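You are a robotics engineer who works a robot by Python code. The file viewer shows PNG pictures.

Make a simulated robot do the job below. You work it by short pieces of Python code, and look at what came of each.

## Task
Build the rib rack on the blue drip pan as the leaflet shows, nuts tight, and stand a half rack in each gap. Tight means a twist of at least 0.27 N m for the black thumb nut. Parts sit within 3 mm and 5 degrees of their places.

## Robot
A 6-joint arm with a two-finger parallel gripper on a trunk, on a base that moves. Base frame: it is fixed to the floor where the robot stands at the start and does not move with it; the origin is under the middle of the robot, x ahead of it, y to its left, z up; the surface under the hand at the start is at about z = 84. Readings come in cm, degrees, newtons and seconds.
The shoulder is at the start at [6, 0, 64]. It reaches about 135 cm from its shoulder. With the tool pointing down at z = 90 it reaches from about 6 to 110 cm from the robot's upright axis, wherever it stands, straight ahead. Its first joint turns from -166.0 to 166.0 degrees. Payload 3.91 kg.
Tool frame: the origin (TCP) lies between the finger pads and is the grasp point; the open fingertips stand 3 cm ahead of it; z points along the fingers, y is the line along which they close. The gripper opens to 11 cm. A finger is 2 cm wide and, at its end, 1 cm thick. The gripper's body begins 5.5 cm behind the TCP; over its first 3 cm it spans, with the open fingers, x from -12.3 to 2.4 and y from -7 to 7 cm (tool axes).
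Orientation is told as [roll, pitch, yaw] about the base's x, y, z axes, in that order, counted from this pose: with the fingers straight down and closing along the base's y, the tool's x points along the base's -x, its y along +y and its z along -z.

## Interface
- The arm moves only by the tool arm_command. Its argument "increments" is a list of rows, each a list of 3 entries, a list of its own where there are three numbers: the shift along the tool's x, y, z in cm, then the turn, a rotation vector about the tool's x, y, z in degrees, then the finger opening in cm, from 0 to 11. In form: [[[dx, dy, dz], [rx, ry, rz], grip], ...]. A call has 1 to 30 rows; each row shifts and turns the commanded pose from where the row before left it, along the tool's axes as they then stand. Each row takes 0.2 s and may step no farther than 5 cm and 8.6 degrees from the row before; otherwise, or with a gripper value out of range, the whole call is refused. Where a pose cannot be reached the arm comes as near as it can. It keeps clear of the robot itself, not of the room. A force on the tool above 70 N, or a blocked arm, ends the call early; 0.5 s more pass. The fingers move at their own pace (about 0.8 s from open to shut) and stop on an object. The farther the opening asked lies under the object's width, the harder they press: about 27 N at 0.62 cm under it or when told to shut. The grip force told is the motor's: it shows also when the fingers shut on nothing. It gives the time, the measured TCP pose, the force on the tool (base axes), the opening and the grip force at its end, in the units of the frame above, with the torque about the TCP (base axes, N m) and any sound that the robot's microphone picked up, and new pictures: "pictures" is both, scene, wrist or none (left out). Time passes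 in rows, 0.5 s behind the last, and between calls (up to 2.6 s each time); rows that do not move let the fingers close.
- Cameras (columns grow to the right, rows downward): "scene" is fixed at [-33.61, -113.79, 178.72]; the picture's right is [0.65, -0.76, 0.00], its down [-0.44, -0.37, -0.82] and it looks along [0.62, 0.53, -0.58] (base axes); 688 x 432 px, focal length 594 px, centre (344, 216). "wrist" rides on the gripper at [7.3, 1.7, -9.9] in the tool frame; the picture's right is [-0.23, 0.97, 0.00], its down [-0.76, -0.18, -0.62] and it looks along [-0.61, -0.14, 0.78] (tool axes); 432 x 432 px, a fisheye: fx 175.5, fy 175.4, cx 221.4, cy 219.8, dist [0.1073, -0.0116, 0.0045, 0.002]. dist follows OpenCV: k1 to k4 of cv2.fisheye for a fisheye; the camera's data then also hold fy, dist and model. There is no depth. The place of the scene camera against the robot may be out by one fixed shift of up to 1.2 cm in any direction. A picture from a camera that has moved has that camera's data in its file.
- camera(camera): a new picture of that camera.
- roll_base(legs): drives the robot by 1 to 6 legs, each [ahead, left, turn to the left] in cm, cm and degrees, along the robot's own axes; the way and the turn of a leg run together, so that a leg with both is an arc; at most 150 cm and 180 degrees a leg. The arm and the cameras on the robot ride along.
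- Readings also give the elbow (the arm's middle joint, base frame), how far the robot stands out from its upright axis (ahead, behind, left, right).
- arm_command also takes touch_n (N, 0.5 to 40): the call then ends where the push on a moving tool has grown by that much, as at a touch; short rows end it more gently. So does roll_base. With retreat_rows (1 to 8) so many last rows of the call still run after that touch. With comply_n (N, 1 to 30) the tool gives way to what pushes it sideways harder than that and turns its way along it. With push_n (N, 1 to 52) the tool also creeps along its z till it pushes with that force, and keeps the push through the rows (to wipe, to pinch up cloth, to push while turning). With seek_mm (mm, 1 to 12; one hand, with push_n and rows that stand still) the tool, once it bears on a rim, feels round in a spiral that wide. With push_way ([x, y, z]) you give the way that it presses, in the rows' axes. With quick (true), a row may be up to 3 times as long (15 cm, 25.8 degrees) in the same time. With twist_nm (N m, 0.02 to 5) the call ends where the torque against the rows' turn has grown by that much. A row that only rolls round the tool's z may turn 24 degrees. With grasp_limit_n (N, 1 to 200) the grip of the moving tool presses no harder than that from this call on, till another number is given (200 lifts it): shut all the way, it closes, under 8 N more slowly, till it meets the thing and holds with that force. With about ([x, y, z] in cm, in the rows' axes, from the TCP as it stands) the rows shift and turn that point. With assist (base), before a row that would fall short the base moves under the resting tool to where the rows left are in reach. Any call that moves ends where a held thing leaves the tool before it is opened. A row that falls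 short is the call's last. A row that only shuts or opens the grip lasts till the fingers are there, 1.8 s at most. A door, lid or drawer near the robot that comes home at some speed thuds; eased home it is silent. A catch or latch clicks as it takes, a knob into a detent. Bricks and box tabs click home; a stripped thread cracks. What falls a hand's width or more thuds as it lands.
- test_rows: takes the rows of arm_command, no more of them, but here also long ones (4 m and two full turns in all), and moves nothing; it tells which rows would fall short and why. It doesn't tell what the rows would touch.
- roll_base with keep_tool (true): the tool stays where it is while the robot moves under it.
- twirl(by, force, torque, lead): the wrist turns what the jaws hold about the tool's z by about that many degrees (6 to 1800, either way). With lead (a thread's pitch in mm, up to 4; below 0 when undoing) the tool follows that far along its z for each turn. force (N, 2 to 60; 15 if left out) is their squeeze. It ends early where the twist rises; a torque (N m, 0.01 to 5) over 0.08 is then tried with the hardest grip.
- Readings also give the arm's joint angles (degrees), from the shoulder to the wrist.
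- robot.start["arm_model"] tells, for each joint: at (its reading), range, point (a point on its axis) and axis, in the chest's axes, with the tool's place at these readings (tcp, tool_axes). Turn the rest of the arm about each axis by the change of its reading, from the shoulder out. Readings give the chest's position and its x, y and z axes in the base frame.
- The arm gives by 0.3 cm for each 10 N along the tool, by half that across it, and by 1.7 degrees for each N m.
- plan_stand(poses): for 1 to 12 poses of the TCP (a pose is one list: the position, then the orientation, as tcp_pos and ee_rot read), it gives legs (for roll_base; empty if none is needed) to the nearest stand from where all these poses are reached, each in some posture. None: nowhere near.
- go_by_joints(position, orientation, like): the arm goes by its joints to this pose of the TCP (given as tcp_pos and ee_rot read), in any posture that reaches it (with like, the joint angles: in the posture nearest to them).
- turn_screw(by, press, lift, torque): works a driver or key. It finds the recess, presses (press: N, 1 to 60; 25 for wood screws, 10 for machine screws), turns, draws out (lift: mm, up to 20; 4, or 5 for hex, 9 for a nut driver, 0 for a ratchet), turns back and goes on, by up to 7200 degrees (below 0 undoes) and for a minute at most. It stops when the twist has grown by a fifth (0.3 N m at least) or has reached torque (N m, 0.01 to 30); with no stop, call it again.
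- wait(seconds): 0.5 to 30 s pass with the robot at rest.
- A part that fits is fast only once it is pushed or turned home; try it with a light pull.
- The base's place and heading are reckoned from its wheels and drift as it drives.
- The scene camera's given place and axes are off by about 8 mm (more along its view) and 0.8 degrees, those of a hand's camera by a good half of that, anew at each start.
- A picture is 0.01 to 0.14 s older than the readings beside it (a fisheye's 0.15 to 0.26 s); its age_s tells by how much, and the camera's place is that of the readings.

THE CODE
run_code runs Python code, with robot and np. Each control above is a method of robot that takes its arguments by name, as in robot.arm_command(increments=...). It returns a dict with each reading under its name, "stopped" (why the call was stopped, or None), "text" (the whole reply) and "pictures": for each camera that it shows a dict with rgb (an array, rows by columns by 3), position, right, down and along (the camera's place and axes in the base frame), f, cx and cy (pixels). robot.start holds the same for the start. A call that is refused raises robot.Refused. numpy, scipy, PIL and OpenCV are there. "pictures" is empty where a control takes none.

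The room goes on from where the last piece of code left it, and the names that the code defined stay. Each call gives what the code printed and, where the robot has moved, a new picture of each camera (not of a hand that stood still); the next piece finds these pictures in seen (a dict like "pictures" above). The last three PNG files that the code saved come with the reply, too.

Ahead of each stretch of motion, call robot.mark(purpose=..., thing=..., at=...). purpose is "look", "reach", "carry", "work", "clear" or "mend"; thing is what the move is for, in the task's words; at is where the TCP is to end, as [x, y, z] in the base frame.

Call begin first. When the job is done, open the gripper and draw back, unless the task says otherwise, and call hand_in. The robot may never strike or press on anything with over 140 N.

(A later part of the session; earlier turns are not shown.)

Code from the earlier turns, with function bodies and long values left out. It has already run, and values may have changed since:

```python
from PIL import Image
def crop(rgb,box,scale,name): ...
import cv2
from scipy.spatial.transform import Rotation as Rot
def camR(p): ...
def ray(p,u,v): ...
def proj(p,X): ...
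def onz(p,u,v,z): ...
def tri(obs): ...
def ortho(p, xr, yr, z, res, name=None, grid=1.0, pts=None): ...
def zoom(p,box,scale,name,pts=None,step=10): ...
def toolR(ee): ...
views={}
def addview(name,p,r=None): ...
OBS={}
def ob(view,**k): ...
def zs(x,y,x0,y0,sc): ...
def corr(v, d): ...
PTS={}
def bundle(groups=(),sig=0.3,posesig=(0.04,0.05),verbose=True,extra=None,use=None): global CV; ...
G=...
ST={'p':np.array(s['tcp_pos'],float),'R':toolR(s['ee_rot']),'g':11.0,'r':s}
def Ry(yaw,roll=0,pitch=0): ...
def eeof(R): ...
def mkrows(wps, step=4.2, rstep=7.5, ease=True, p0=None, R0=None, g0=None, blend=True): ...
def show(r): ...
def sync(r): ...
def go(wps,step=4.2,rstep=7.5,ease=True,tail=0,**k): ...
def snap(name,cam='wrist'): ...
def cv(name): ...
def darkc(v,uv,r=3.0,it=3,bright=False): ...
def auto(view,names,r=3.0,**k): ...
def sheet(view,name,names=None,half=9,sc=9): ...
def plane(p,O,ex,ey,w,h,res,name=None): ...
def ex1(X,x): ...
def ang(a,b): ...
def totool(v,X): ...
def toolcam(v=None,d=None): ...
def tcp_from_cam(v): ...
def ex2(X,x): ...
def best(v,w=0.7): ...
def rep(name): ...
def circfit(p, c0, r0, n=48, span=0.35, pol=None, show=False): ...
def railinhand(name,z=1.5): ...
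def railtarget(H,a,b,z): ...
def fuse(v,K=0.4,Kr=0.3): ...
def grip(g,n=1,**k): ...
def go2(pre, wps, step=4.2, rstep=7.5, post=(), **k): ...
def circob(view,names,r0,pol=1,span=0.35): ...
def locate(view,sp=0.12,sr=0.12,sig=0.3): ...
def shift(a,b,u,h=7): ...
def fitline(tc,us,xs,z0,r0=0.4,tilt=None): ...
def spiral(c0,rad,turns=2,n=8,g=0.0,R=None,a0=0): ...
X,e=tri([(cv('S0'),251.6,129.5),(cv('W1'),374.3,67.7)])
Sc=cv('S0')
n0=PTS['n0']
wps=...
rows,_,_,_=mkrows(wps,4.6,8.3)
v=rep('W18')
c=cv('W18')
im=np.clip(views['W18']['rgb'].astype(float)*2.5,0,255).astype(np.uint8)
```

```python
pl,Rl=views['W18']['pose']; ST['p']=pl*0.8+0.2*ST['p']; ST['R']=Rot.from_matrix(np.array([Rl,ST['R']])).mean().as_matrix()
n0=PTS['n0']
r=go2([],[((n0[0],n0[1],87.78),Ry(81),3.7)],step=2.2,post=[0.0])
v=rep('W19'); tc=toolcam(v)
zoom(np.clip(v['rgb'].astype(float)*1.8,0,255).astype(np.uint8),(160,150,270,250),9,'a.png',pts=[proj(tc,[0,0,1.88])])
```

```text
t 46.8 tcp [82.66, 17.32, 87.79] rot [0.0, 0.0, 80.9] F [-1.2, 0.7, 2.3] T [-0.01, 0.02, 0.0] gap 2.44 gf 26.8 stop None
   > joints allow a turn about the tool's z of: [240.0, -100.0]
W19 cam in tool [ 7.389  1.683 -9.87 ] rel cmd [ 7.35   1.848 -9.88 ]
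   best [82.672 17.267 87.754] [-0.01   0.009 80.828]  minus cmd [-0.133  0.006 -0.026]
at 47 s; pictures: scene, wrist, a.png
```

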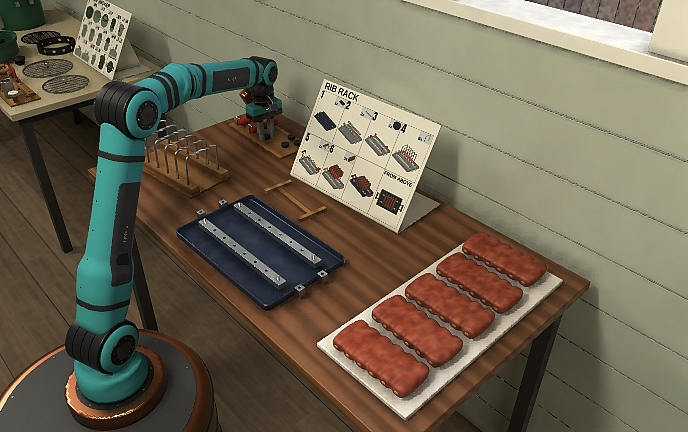

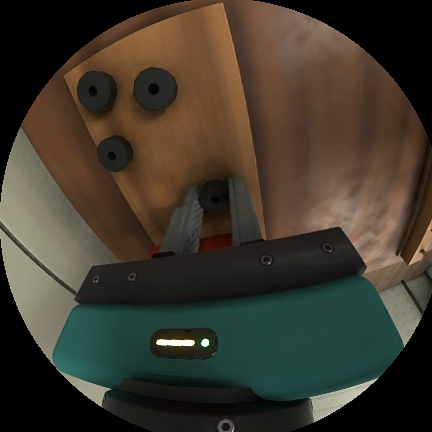

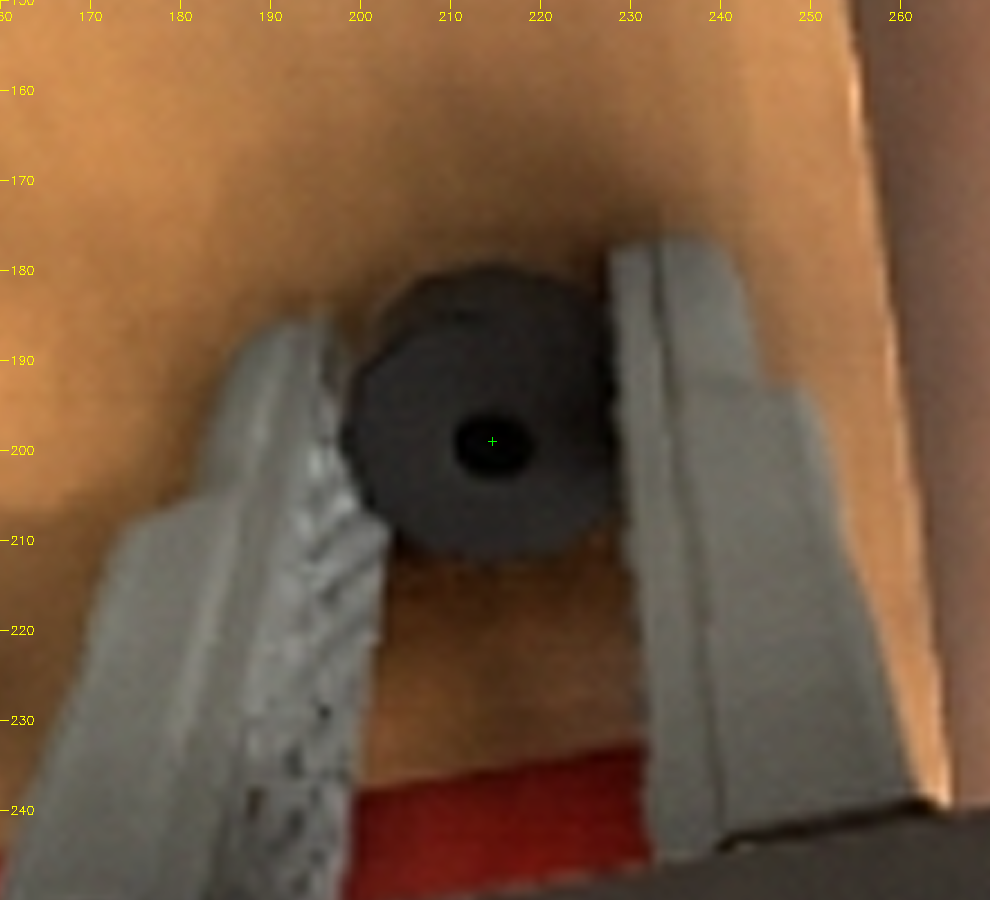

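```python
def nutinhand(name,z):
    tc=toolcam(views[name]); X,rr,e=circfit(tc,[0,0,z],0.33,pol=1,span=0.45); print('nut in hand',X,round(rr,3),round(e,3)); return X
circob('W19',['n1','n2','n3'],0.33,span=0.5); pl,Rl=locate('W19'); zN=pl[2]-85.9; nutinhand('W19',zN)
ST['p']=0.6*pl+0.4*ST['p']
t=PTS['tLf']
robot.mark(purpose='carry',thing='first black thumb nut',at=[t[0],t[1],91.5])
r=go([((82.7,17.0,91.5),None,0.0),((78,13,96),Ry(81.5),0.0),((52,-5.5,96),Ry(84),0.0),((t[0],t[1],94.2),Ry(84),0.0)],tail=1)
v=rep('W20'); nutinhand('W20',zN)
zoom(v,(100,0,330,260),4.5,'a.png',step=20,pts=[proj(cv('W20'),PTS[n]) for n in PTS if n[0] in'tbk'])
```

```text
n1 [-0.008 -0.042  0.   ] 0.332 0.015
n2 [-0.054 -0.062  0.   ] 0.343 0.008
n3 [-0.017 -0.085  0.   ] 0.331 0.012
locate [82.752 17.28  87.656] [-0.    -0.009 80.822] d [ 0.081  0.014 -0.099  0.019  0.007 -0.006] rms 0.06833996507839432
nut in hand [0.017 0.013 1.756] 0.341 0.013
t 50.5 tcp [48.9, -8.39, 94.16] rot [-0.1, -0.2, 83.9] F [-0.5, 0.3, -0.2] T [0.02, 0.02, 0.01] gap 2.43 gf 27.2 stop None
   > joints allow a turn about the tool's z of: [260.0, -70.0]
   err [ 0.245 -0.357 -0.04 ] [ 0.188 -0.121 -0.1  ] joints [11.3, -15.0, 0.0, 117.9, 0.2, 77.1, -95.3]
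W20 cam in tool [ 7.355  1.748 -9.779] rel cmd [ 7.715  1.496 -9.71 ]
   best [48.86  -8.411 94.06 ] [-0.065 -0.193 83.896]  minus cmd [ 0.206 -0.378 -0.14 ]
nut in hand [ 0.02  -0.002  1.756] 0.338 0.015
at 51 s; pictures: scene, wrist, a.png
```

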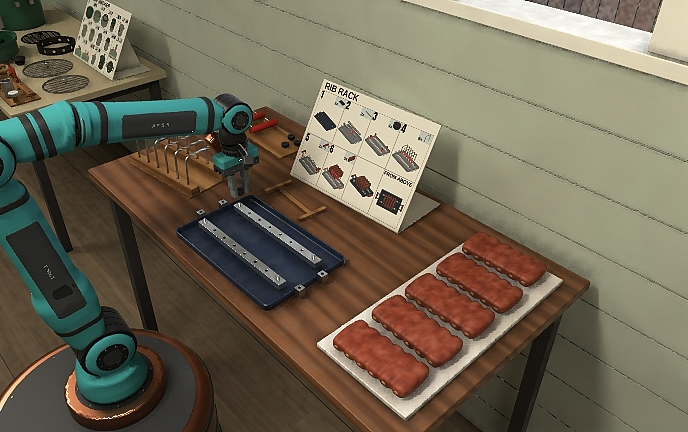

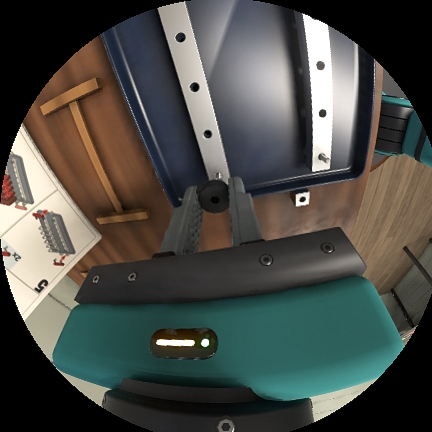

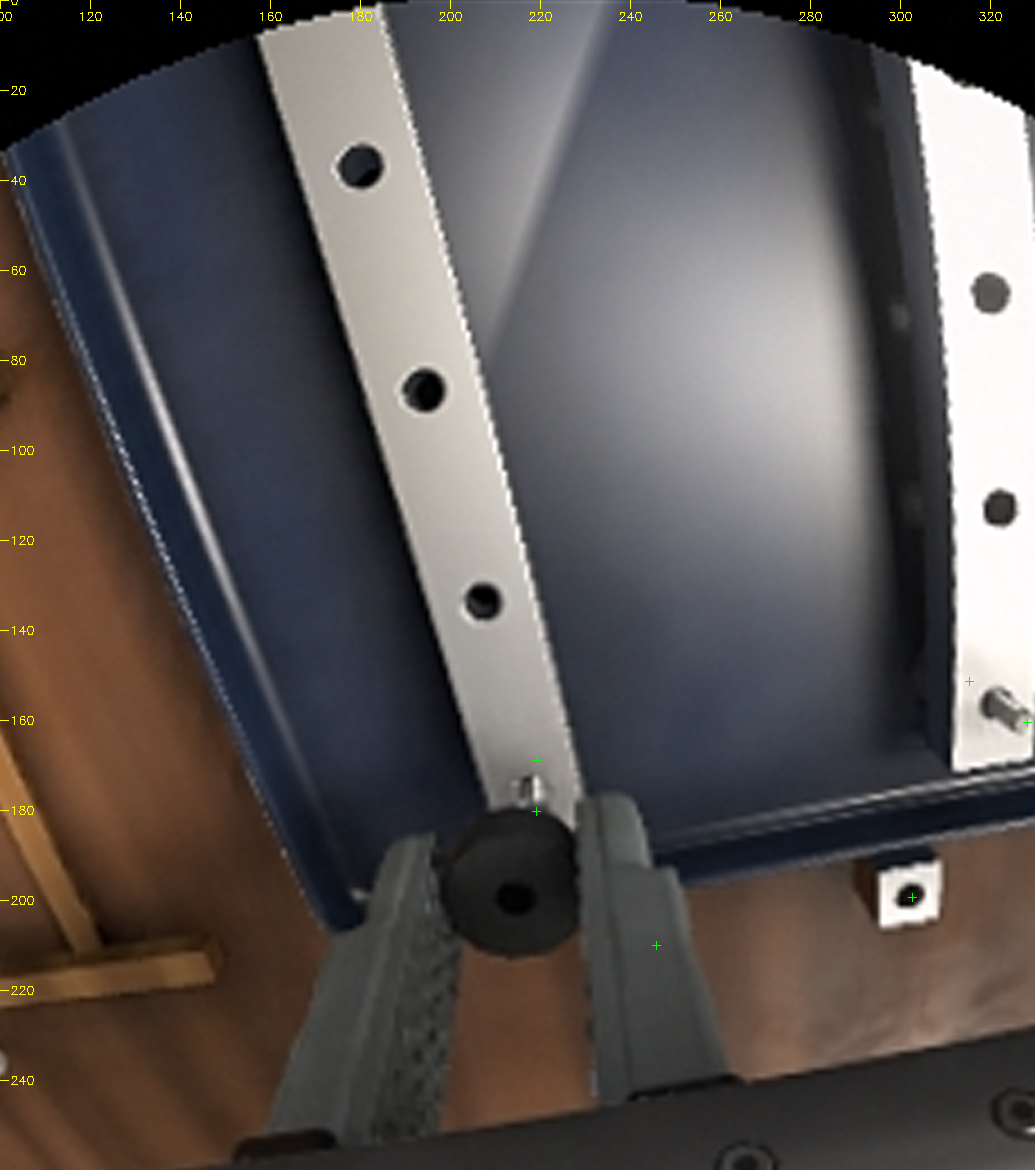

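```python
for L,a,b in(('F','bLf','bRf'),('N','bLn','bRn')):
    cc=(PTS[a]+PTS[b])/2; d=(PTS[a]-PTS[b]); d/=np.linalg.norm(d)
    for i in range(1,7): PTS[L+str(i)]=cc+d*4.283*(3.5-i)+[0,0,1.6]
circob('W20',['F1','F2','F3','N1','N2'],0.4); circob('W20',['kLn'],0.38)
zoom(v,(205,162,235,192),25,'a.png',step=2,pts=[proj(cv('W20'),PTS['bLf']+[0,0,d]) for d in(1.6,2.9)])
zoom(v,(308,143,338,173),25,'b.png',step=2,pts=[proj(cv('W20'),PTS['bLn']+[0,0,d]) for d in(1.6,2.9)])
pl,Rl=locate('W20')
```

```text
F1 [0.084 0.099 0.   ] 0.371 0.015
F2 [0.09  0.116 0.   ] 0.397 0.011
F3 [0.079 0.128 0.   ] 0.398 0.009
N1 [0.083 0.034 0.   ] 0.389 0.013
N2 [0.084 0.057 0.   ] 0.4 0.013
kLn [ 0.053 -0.063  0.   ] 0.387 0.02
locate [48.78  -8.523 94.088] [-0.06  -0.227 83.718] d [-0.08  -0.111  0.028  0.034  0.001 -0.178] rms 0.22975306054287065
at 51 s; pictures: a.png, b.png
```

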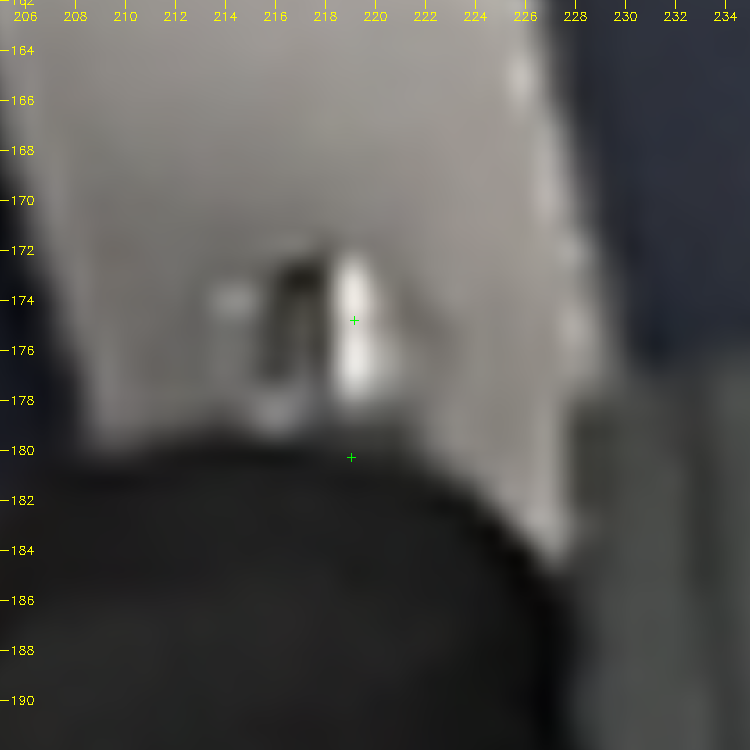

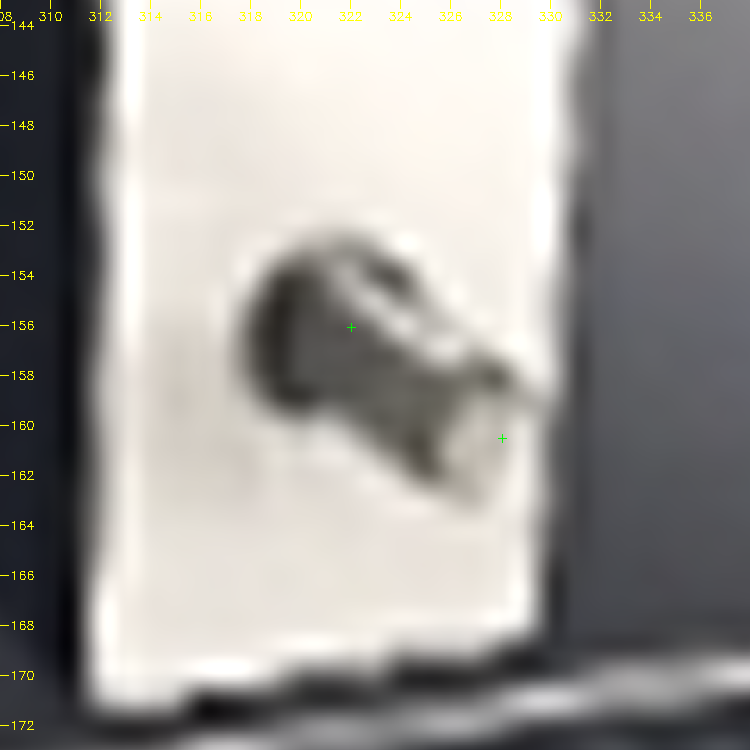

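```python
ST['p']=np.array([48.75,-8.48,94.08]); ST['R']=Rot.from_matrix(np.array([Rl,ST['R']])).mean().as_matrix()
r=go([((t[0],t[1]+0.02,92.4),Ry(84),0.0),((t[0],t[1]+0.02,90.4),Ry(84),0.0)],step=0.4,ease=False,touch_n=3)
v=rep('W21'); nutinhand('W21',zN)
circob('W21',['F1','F2','N1','N2'],0.4); pl,Rl=locate('W21')
zoom(np.clip(v['rgb'].astype(float)*1.8,0,255).astype(np.uint8),(160,150,270,250),9,'a.png')
```

```text
t 53.0 tcp [48.56, -7.65, 91.44] rot [-0.1, -0.2, 84.0] F [-0.5, -0.2, 0.7] T [-0.01, 0.0, -0.03] gap 2.43 gf 26.6 stop stopped in row 10: the force on the tool changed by as much as was asked; the commanded pose now lies on the row's line, as far along as the tool got
   > joints allow a turn about the tool's z of: [260.0, -70.0]
   > stopped in row 10: the force on the tool changed by as much as was asked; the commanded pose now lies on the row's line, as far along as the tool got
W21 cam in tool [ 7.327  1.622 -9.978] rel cmd [ 7.327  1.622 -9.978]
   best [48.615 -7.659 91.482] [-0.051 -0.226 83.922]  minus cmd [ 0.055 -0.009  0.042]
nut in hand [0.017 0.006 1.756] 0.342 0.022
F1 [0.157 0.14  0.   ] 0.396 0.009
F2 [0.138 0.113 0.   ] 0.401 0.008
N1 [0.044 0.096 0.   ] 0.402 0.011
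N2 [0.031 0.079 0.   ] 0.411 0.008
locate [48.525 -7.772 91.386] [-0.06  -0.232 83.764] d [-0.09  -0.112 -0.096  0.005 -0.009 -0.158] rms 0.19795691320735154
at 53 s; pictures: scene, wrist, a.png
```

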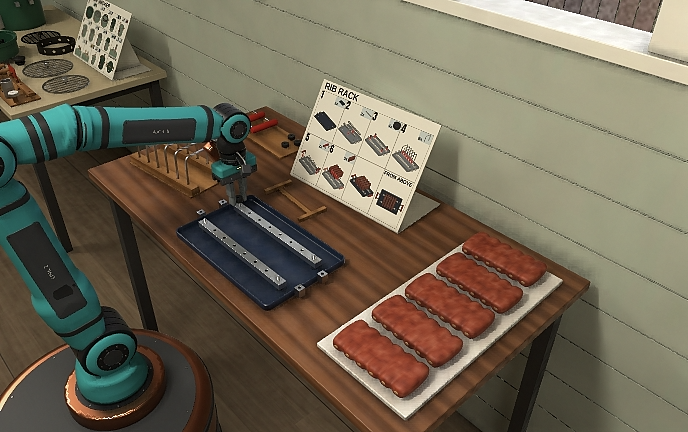

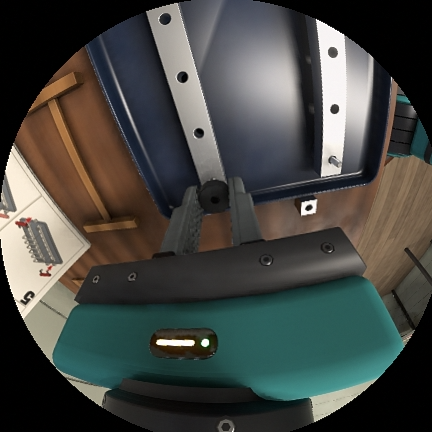

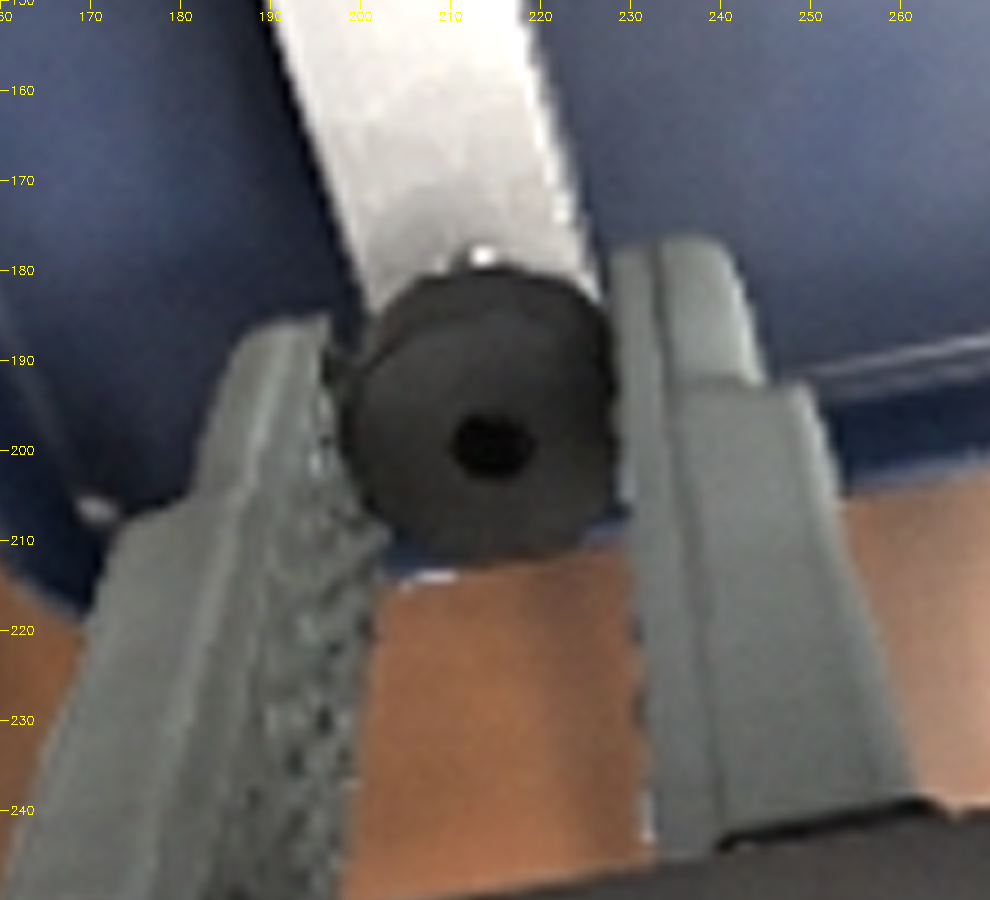

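```python
ST['p']=pl.copy(); ST['p'][2]=91.45; ST['R']=Ry(83.9)
r=go([(ST['p']+[0.02,-0.04,0.15],None,0.0),((t[0],t[1],91.62),None,0.0)],step=0.15,ease=False,tail=2)
v=rep('W22')
circob('W22',['F1','F2','N1','N2'],0.4); pl,Rl=locate('W22'); print(t)
```

```text
t 54.2 tcp [48.61, -8.04, 91.54] rot [-0.1, -0.2, 83.9] F [0.0, 0.0, -0.2] T [-0.02, -0.02, -0.01] gap 2.43 gf 27.2 stop None
   > mean force: [0.28, 0.07, -0.03]
   > joints allow a turn about the tool's z of: [260.0, -70.0]
   err [-0.045 -0.007 -0.08 ] [ 0.188 -0.121 -0.   ] joints [10.7, -14.9, 0.0, 120.4, 0.2, 74.4, -94.7]
W22 cam in tool [ 7.109  1.703 -9.938] rel cmd [ 7.154  1.764 -9.83 ]
   best [48.611 -7.885 91.555] [-0.013 -0.246 83.928]  minus cmd [-0.043  0.148 -0.065]
F1 [0.047 0.233 0.   ] 0.394 0.009
F2 [0.046 0.244 0.   ] 0.398 0.011
N1 [0.002 0.164 0.   ] 0.401 0.013
N2 [0.005 0.179 0.   ] 0.401 0.01
locate [48.573 -8.027 91.539] [-0.017 -0.241 83.772] d [-0.038 -0.142 -0.017 -0.005 -0.004 -0.156] rms 0.2068037226315269
[48.655 -8.033 88.225]
at 54 s; pictures: scene, wrist
```

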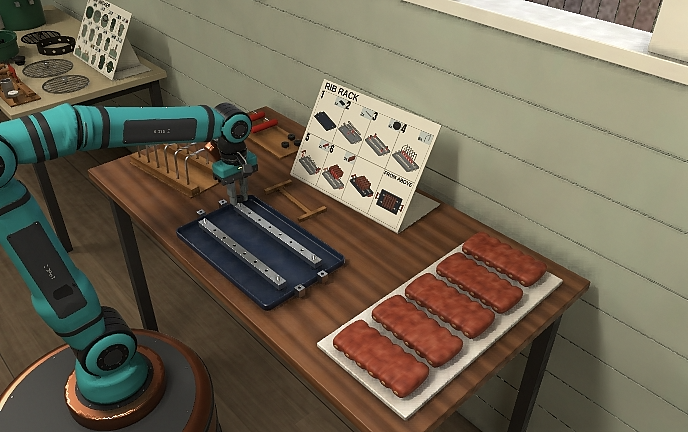

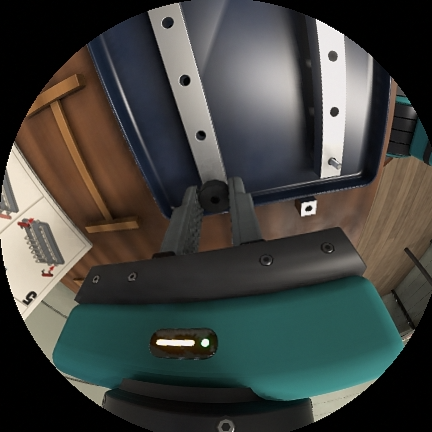

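```python
ST['p']=np.array([48.58,-7.99,91.56])
r=go([((t[0],t[1],91.5),None,0.0),((t[0],t[1],90.6),None,0.0)],step=0.12,ease=False,touch_n=4)
v=rep('W23')
circob('W23',['F1','F2','N1','N2'],0.4); pl,Rl=locate('W23'); nutinhand('W23',zN)
```

```text
t 56.3 tcp [48.74, -7.9, 91.24] rot [0.0, -0.3, 83.9] F [-2.2, 2.2, -0.8] T [0.07, 0.03, -0.03] gap 2.43 gf 27.3 stop stopped in row 8: the force on the tool changed by as much as was asked; the commanded pose now lies on the row's line, as far along as the tool got
   > joints allow a turn about the tool's z of: [260.0, -70.0]
   > stopped in row 8: the force on the tool changed by as much as was asked; the commanded pose now lies on the row's line, as far along as the tool got
W23 cam in tool [ 7.37   1.681 -9.739] rel cmd [ 7.37   1.681 -9.739]
   best [48.746 -7.935 91.112] [ 0.064 -0.309 83.859]  minus cmd [ 0.006 -0.035 -0.128]
F1 [0.097 0.149 0.   ] 0.395 0.012
F2 [0.086 0.137 0.   ] 0.404 0.007
N1 [0.027 0.101 0.   ] 0.4 0.01
N2 [0.018 0.105 0.   ] 0.405 0.01
locate [48.673 -8.077 91.002] [ 0.056 -0.316 83.728] d [-0.073 -0.143 -0.111  0.006 -0.009 -0.131] rms 0.1827073790098594
nut in hand [0.014 0.014 1.756] 0.344 0.036
at 56 s; pictures: scene, wrist
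```

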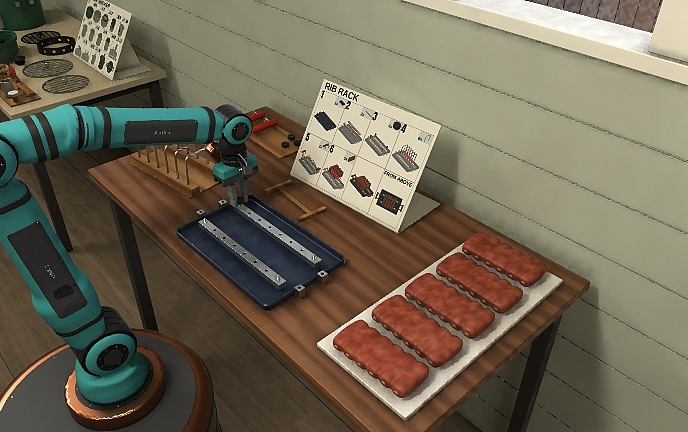

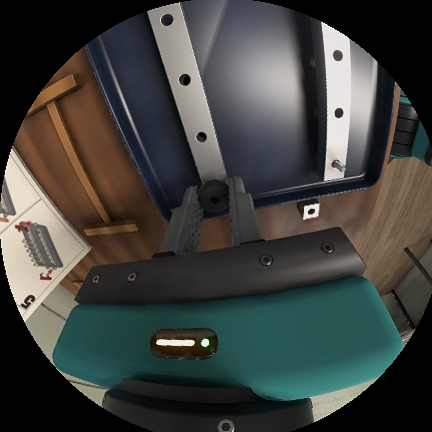

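```python
robot.mark(purpose='work',thing='first black thumb nut',at=[48.63,-8.03,90.2])
r=robot.twirl(by=720,lead=1.0,torque=0.4); show(r); sync(r); print(r['joint angles']); ST['g']=r['finger_gap']
v=rep('W24')
zoom(np.clip(v['rgb'].astype(float)*1.8,0,255).astype(np.uint8),(160,150,270,250),9,'a.png')
```

```text
t 94.7 tcp [48.76, -8.05, 90.94] rot [-0.6, -0.4, -95.9] F [0.1, 0.9, -0.5] T [-0.01, -0.02, -0.02] gap 3.83 gf 0.0 stop None
   > mean force: [-0.58, -0.42, 0.13]
   > fingers rolled: 720.0
   > strokes: 5
[10.5, -14.5, 0.0, 120.8, -0.4, 74.1, 85.5]
W24 cam in tool [ 7.311  1.648 -9.849] rel cmd [ 7.311  1.648 -9.849]
   best [48.721 -8.051 90.89 ] [ -0.608  -0.385 -95.903]  minus cmd [-0.039 -0.001 -0.05 ]
at 95 s; pictures: scene, wrist, a.png
```

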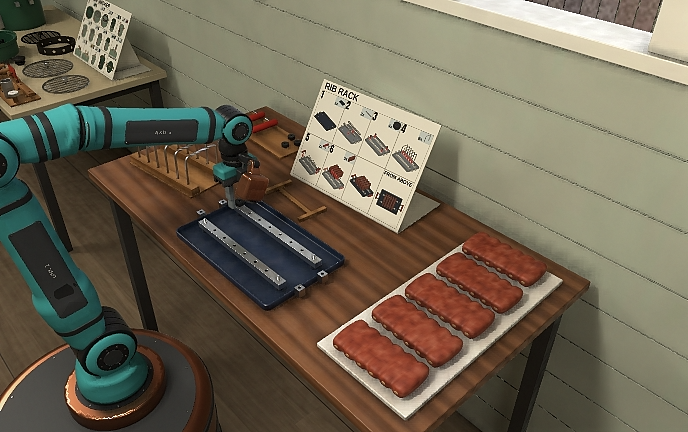

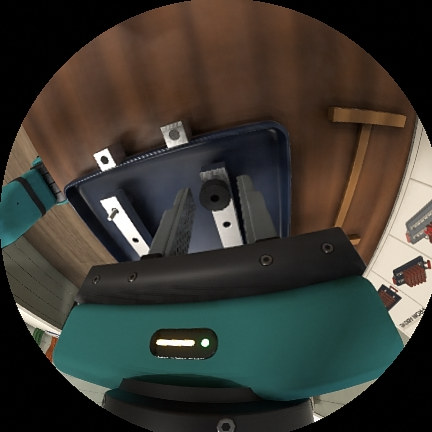

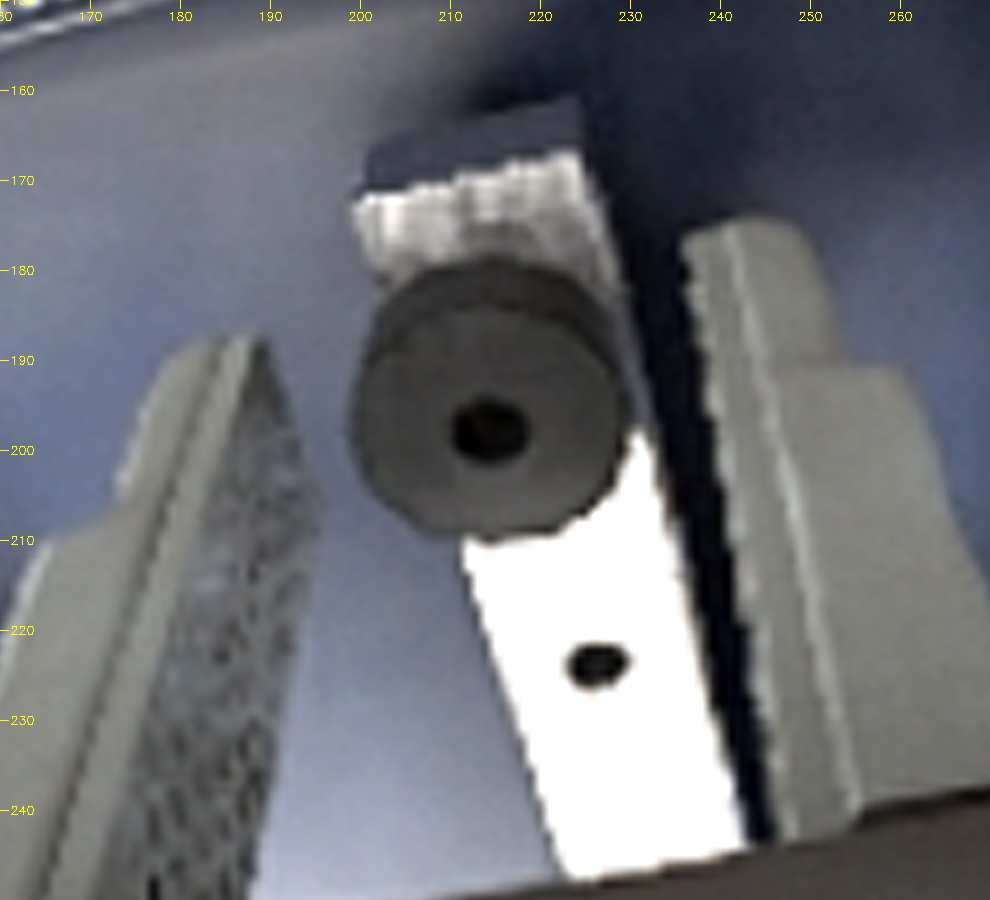

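```python
circob('W24',['F1','N1'],0.4); circob('W24',['kLn','kLf'],0.38); pl,Rl=locate('W24',sp=0.15,sr=0.15)
def posecam(name):
    p,R=views[name]['pose']; w=toolcam(views[name]); C=camR(w)@R.T
    w['position']=p+R@w['position']; w['right'],w['down'],w['along']=C; return w
def nutz(name,stud,z0):
    c=posecam(name); X,rr,e=circfit(c,[*PTS[stud][:2],z0],0.33,pol=1,span=0.45); u=proj(c,X); d=ray(c,*u)
    k=(PTS[stud][:2]-c['position'][:2])@d[:2]/(d[:2]@d[:2]); Y=c['position']+k*d
    print('nut top',Y,'miss',Y[:2]-PTS[stud][:2],round(rr,3)); return Y[2]
nutz('W24','bLf',89.0); nutz('W23','bLf',89.25)
S=snap('S24','scene'); zoom(S,(222,180,262,220),20,'a.png',step=5,pts=[proj(cv('S24'),PTS['bLf']+[0,0,d]) for d in(1.6,2.6,3.6)])
```

```text
F1 [ 0.039 -0.021  0.   ] 0.376 0.031
N1 [-0.029 -0.089  0.   ] 0.394 0.029
kLn [-0.014 -0.106  0.   ] 0.403 0.016
kLf [-0.046 -0.113  0.   ] 0.429 0.013
locate [48.731 -7.948 90.91 ] [ -0.551  -0.415 -95.989] d [ 0.009  0.103  0.021 -0.036 -0.054 -0.085] rms 0.23910500385607505
nut top [48.652 -8.028 88.759] miss [-0.005  0.002] 0.335
nut top [48.674 -8.037 89.176] miss [ 0.018 -0.008] 0.343
at 95 s; pictures: a.png
```

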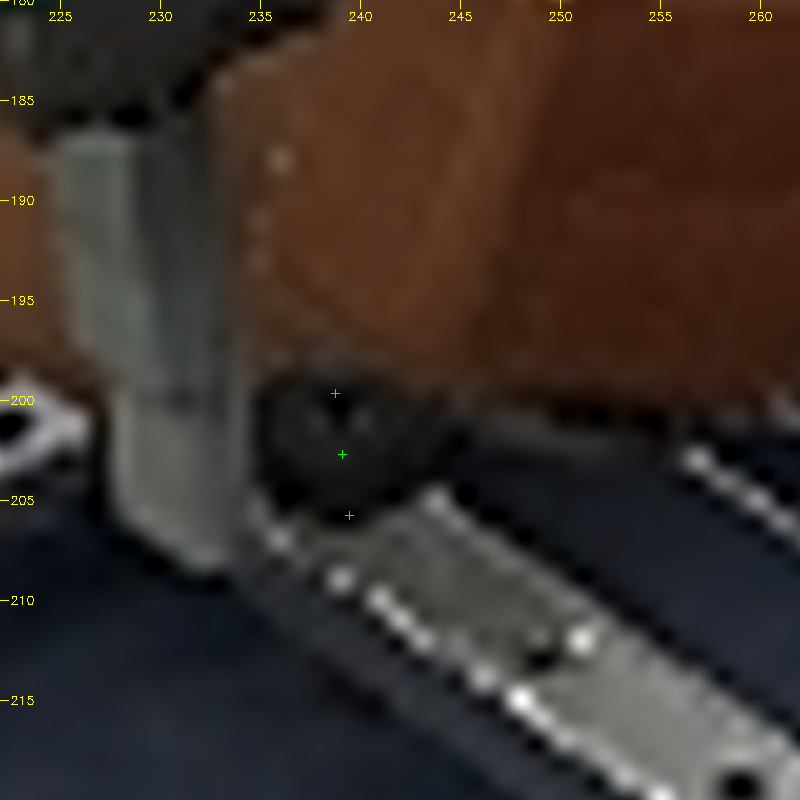

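```python
r=robot.twirl(by=900,lead=2.3,torque=0.36); show(r); sync(r); print(r['text']); ST['g']=r['finger_gap']
v=rep('W25')
zoom(np.clip(v['rgb'].astype(float)*1.5,0,255).astype(np.uint8),(160,150,270,250),9,'a.png')
```

```text
t 153.2 tcp [48.71, -7.97, 90.52] rot [-0.9, -0.8, -96.1] F [0.0, 0.0, 0.0] T [0.02, 0.03, -0.02] gap 3.88 gf 0.0 stop None
   > mean force: [0.24, -0.15, -0.12]
   > fingers rolled: 900.0
   > strokes: 6
time: 153.2
tcp_pos: [48.71, -7.97, 90.52]
ee_rot: [-0.9, -0.8, -96.1]
wrist_force: [0.0, 0.0, 0.0]
mean force: [0.24, -0.15, -0.12]
torque: [0.02, 0.03, -0.02]
finger_gap: 3.88
grasp_force: 0.0
joint angles: [10.2, -14.4, 0.0, 121.1, -1.0, 73.9, 86.1]
elbow: [-4.2, 1.77, 122.5]
robot x, y, heading: [-0.04, 0.27, 0.0]
stands out: [54.6, 30.5, 30.5, 30.5]
chest position: [6.08, -0.03, 63.92]
chest axes: [[1.0, 0.0, -0.0018], [0.0, 1.0, 0.0002], [0.0018, -0.0002, 1.0]]
fingers rolled: 900.0
strokes: 6
W25 cam in tool [ 7.298  1.665 -9.92 ] rel cmd [ 7.298  1.665 -9.92 ]
   best [48.684 -7.993 90.528] [ -0.867  -0.891 -96.128]  minus cmd [-0.026 -0.023  0.008]
at 153 s; pictures: scene, wrist, a.png
```

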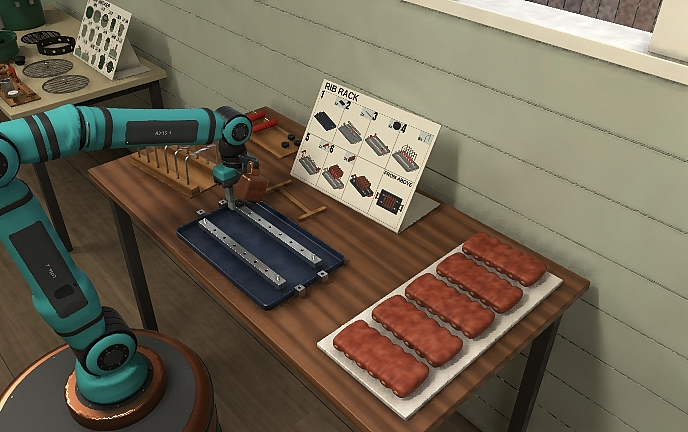

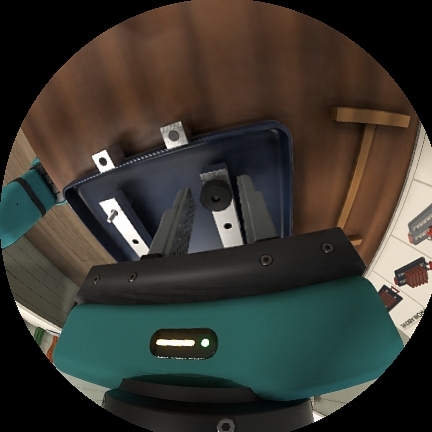

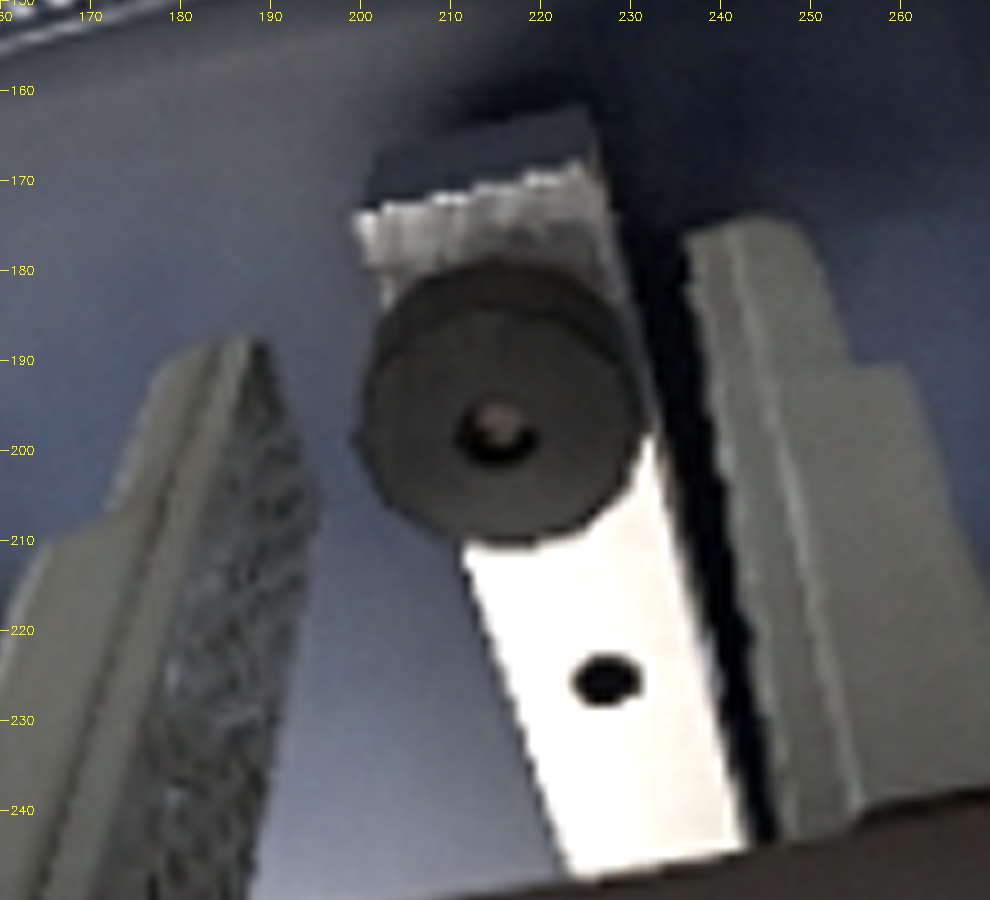

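```python
circob('W25',['F1','N1'],0.4); circob('W25',['kLn','kLf'],0.38); pl,Rl=locate('W25',sp=0.15,sr=0.15)
nutz('W25','bLf',88.45)
for n,z in(('W24',88.76),('W25',88.45)):
    c=posecam(n); print(circfit(c,[*PTS['bLf'][:2],z],1.3,span=0.12))
S=snap('S25','scene'); zoom(S,(222,180,262,220),20,'a.png',step=5,pts=[proj(cv('S24'),PTS['bLf']+[0,0,d]) for d in(1.6,2.6,3.6)])
print([shift('S0','S25',OBS[('S0',n)]) for n in('kLf','kRf','kRn','kLn')])
```

```text
F1 [ 0.07  -0.041  0.   ] 0.397 0.021
N1 [-0.007 -0.064  0.   ] 0.39 0.023
kLn [-0.005 -0.099  0.   ] 0.401 0.014
kLf [-0.013 -0.114  0.   ] 0.429 0.011
locate [48.675 -7.924 90.564] [ -0.816  -0.969 -96.196] d [-0.009  0.069  0.036 -0.083 -0.042 -0.067] rms 0.2768609426436249
nut top [48.65  -8.027 88.452] miss [-0.006  0.003] 0.368
(array([48.641, -8.041, 88.76 ]), np.float64(1.249537163043637), np.float64(0.0361118886936087))
(array([48.651, -8.06 , 88.45 ]), np.float64(1.265908675303501), np.float64(0.03474350114206913))
[array([-0.028, -0.057]), array([0.058, 0.008]), array([-0.011, -0.004]), array([ 0.143, -0.156])]
at 153 s; pictures: a.png
```

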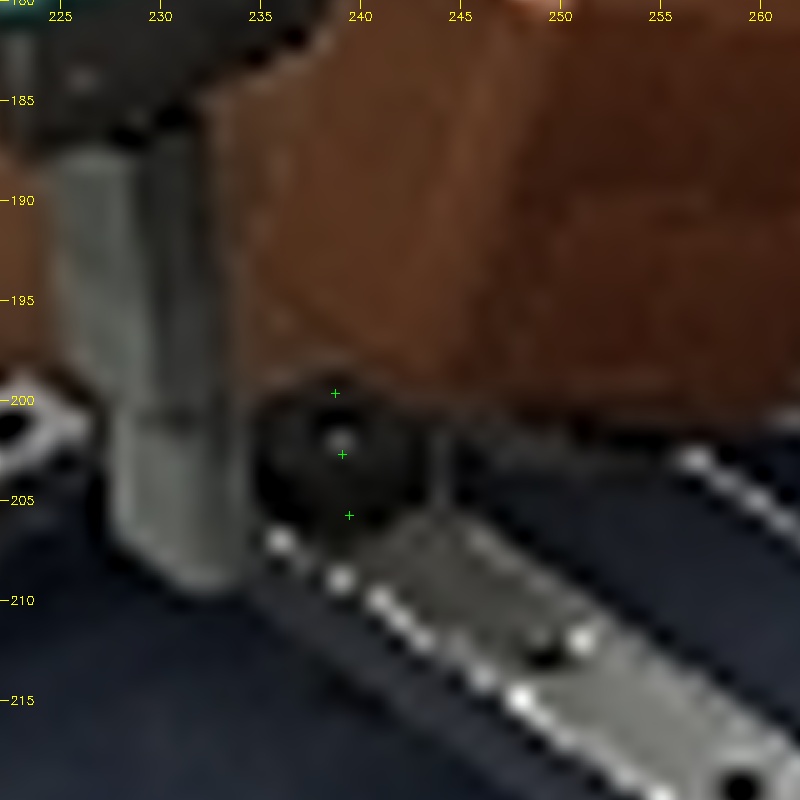

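```python
ST['p'],ST['R']=pl.copy(),Rl.copy(); ST['g']=3.7
rows,p,R,g=mkrows([((t[0],t[1],90.3),Ry(-96),3.7)])
rows+=[[[0,0,0],[0,0,0],0.0]]
r=robot.arm_command(increments=rows); show(r); ST.update(p=p,R=R,g=0.0,r=r)
def roll(deg,per,g,lead=0.0,tail=0,**k):
    n=int(np.ceil(abs(deg)/per)); d=deg/n
    rows=[[[0,0,lead*d/360],[0,0,d],g]]*n+[[[0,0,0],[0,0,0],g]]*tail
    r=robot.arm_command(increments=rows,**k); show(r); print('   j7',r['joint angles'][6]); ST['r']=r; ST['g']=g
    if r['stopped']: sync(r)
    else:
        ST['p']=ST['p']+ST['R']@[0,0,lead*deg/360]; ST['R']=ST['R']@Rot.from_euler('z',deg,degrees=True).as_matrix()
    return r
r=roll(78,3,0.0,lead=0.125,twist_nm=0.34)
```

```text
t 153.9 tcp [48.67, -8.14, 90.4] rot [0.0, -0.1, -96.2] F [0.1, 2.0, 2.7] T [0.03, 0.13, -0.02] gap 2.33 gf 27.2 stop None
   > joints allow a turn about the tool's z of: [80.0, -250.0]
t 159.6 tcp [48.65, -8.14, 90.38] rot [-0.6, 0.1, -173.4] F [-0.8, -2.0, 3.4] T [0.21, 0.18, 0.22] gap 2.32 gf 26.9 stop None
   > joints allow a turn about the tool's z of: [10.0, -330.0]
   j7 162.4
at 160 s; pictures: scene, wrist
```

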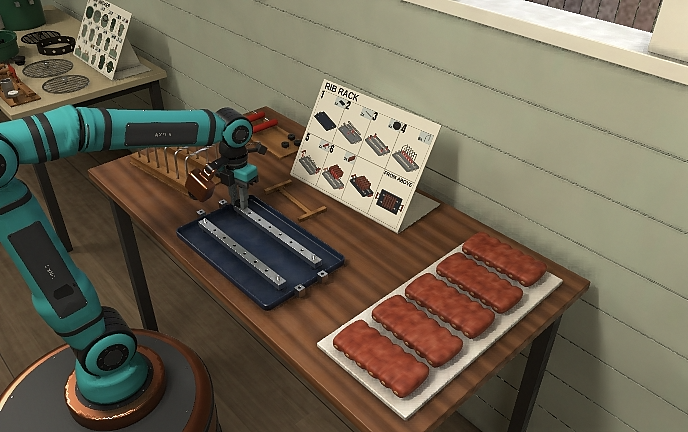

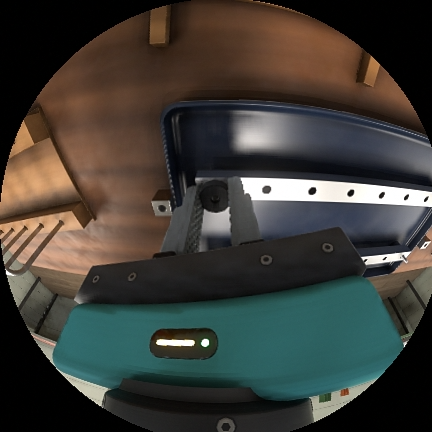

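```python
v=rep('W26')
r=roll(7,1.75,0.0,lead=0.0,tail=2)
v2=rep('W27')
a=[cv2.resize(np.clip(views[n]['rgb'][172:220,190:240].astype(float)*3,0,255).astype(np.uint8),None,fx=11,fy=11,interpolation=cv2.INTER_CUBIC) for n in('W26','W27')]
Image.fromarray(np.hstack(a)).save('a.png')
```

```text
W26 cam in tool [ 7.298  1.615 -9.855] rel cmd [ 7.283  1.747 -9.957]
   best [48.63  -8.083 90.333] [  -0.522    0.099 -173.492]  minus cmd [-0.025 -0.05   0.06 ]
t 160.9 tcp [48.65, -8.14, 90.38] rot [-0.5, 0.0, 179.5] F [0.6, 1.6, 4.3] T [0.18, -0.13, 0.25] gap 2.32 gf 26.6 stop None
   > mean force: [2.49, -0.27, 2.96]
   > joints allow a turn about the tool's z of: [0.0, -340.0]
   j7 169.3
W27 cam in tool [ 7.335  1.629 -9.955] rel cmd [  7.347   1.759 -10.047]
   best [48.658 -8.095 90.406] [ -0.452  -0.028 179.483]  minus cmd [ 0.004 -0.061  0.133]
at 161 s; pictures: scene, wrist, a.png
```

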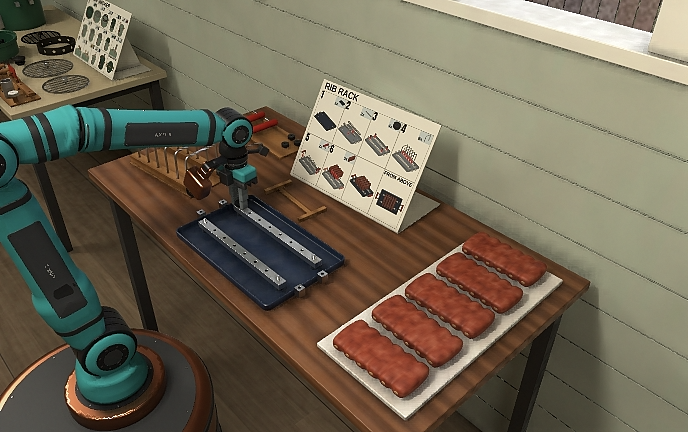

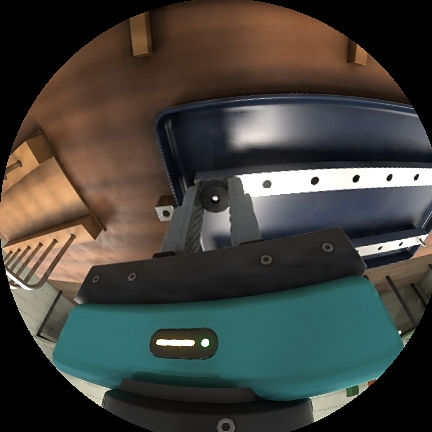

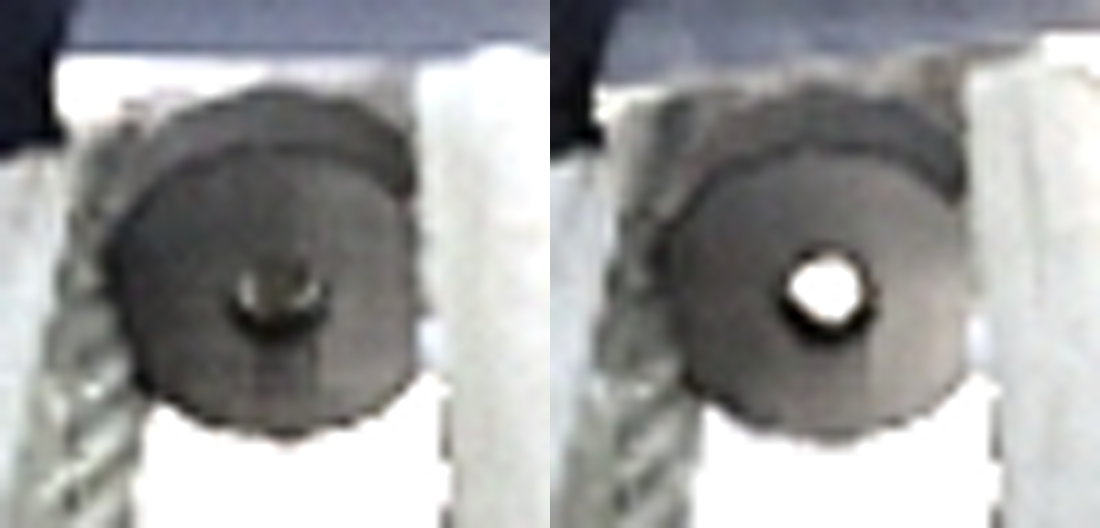

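```python
def restroke(back,gopen=3.5,dz=0.0,shift=(0,0)):
    n=int(np.ceil(back/23.5))
    rows=[[[0,0,0],[0,0,0],gopen]]+[[[0,0,0],[0,0,-back/n],gopen]]*n
    R=ST['R']@Rot.from_euler('z',-back,degrees=True).as_matrix(); d=np.array([shift[0],shift[1],-dz])
    rows+=[[(R.T@d).tolist(),[0,0,0],gopen],[[0,0,0],[0,0,0],0.0]]
    r=robot.arm_command(increments=rows); show(r); print('   j7',r['joint angles'][6])
    ST.update(p=ST['p']+d,R=R,g=0.0,r=r)
    if r['stopped']: sync(r)
    return r
r=restroke(90)
r=roll(75,2.5,0.0,twist_nm=0.36)
```

```text
t 163.3 tcp [48.51, -8.06, 90.34] rot [-0.2, 0.4, -90.7] F [0.2, 1.5, -0.8] T [0.05, -0.05, -0.04] gap 2.32 gf 27.2 stop None
   > mean force: [0.26, 0.55, -0.02]
   > joints allow a turn about the tool's z of: [90.0, -250.0]
   j7 79.7
t 165.2 tcp [48.5, -8.05, 90.34] rot [0.0, 0.4, -99.0] F [4.8, 0.2, 0.4] T [-0.06, 0.41, -0.12] gap 2.32 gf 26.4 stop stopped in row 4: the torque grew by the amount asked; the commanded pose is now the measured one
   > joints allow a turn about the tool's z of: [80.0, -260.0]
   > stopped in row 4: the torque grew by the amount asked; the commanded pose is now the measured one
   j7 87.9
at 165 s; pictures: scene, wrist
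```

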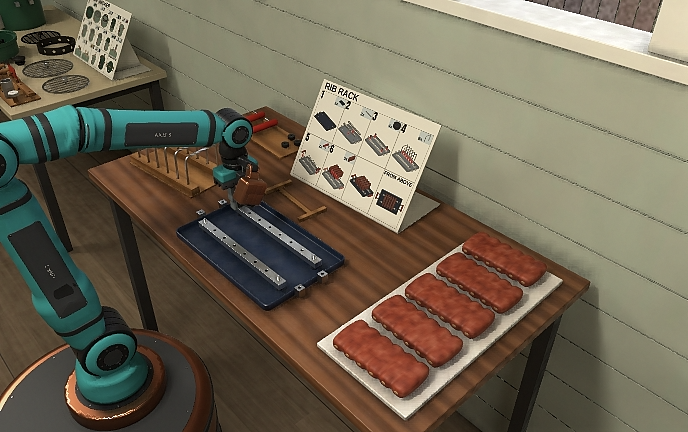

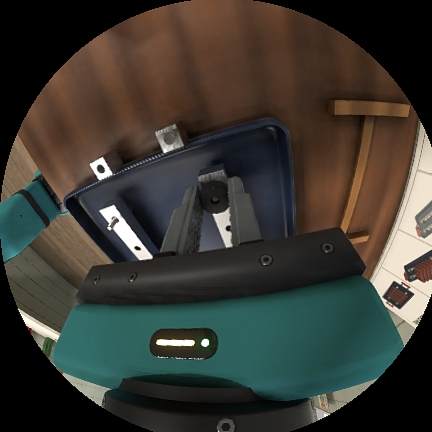

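```python
d=ST['R'].T@np.array([0.08,0,0])
rows=[[(d/2).tolist(),[0,0,2.5],0.0]]*2+[[[0,0,0],[0,0,2.5],0.0]]*5+[[[0,0,0],[0,0,0],0.0]]*2
r=robot.arm_command(increments=rows,twist_nm=0.65); show(r); sync(r)
```

```text
t 168.7 tcp [48.48, -8.08, 90.33] rot [-0.5, 0.3, -114.8] F [-3.5, 2.4, -0.2] T [-0.11, -0.15, 0.55] gap 2.32 gf 27.3 stop None
   > mean force: [-2.54, 1.93, 0.68]
   > joints allow a turn about the tool's z of: [60.0, -270.0]
at 169 s; pictures: scene, wrist
```

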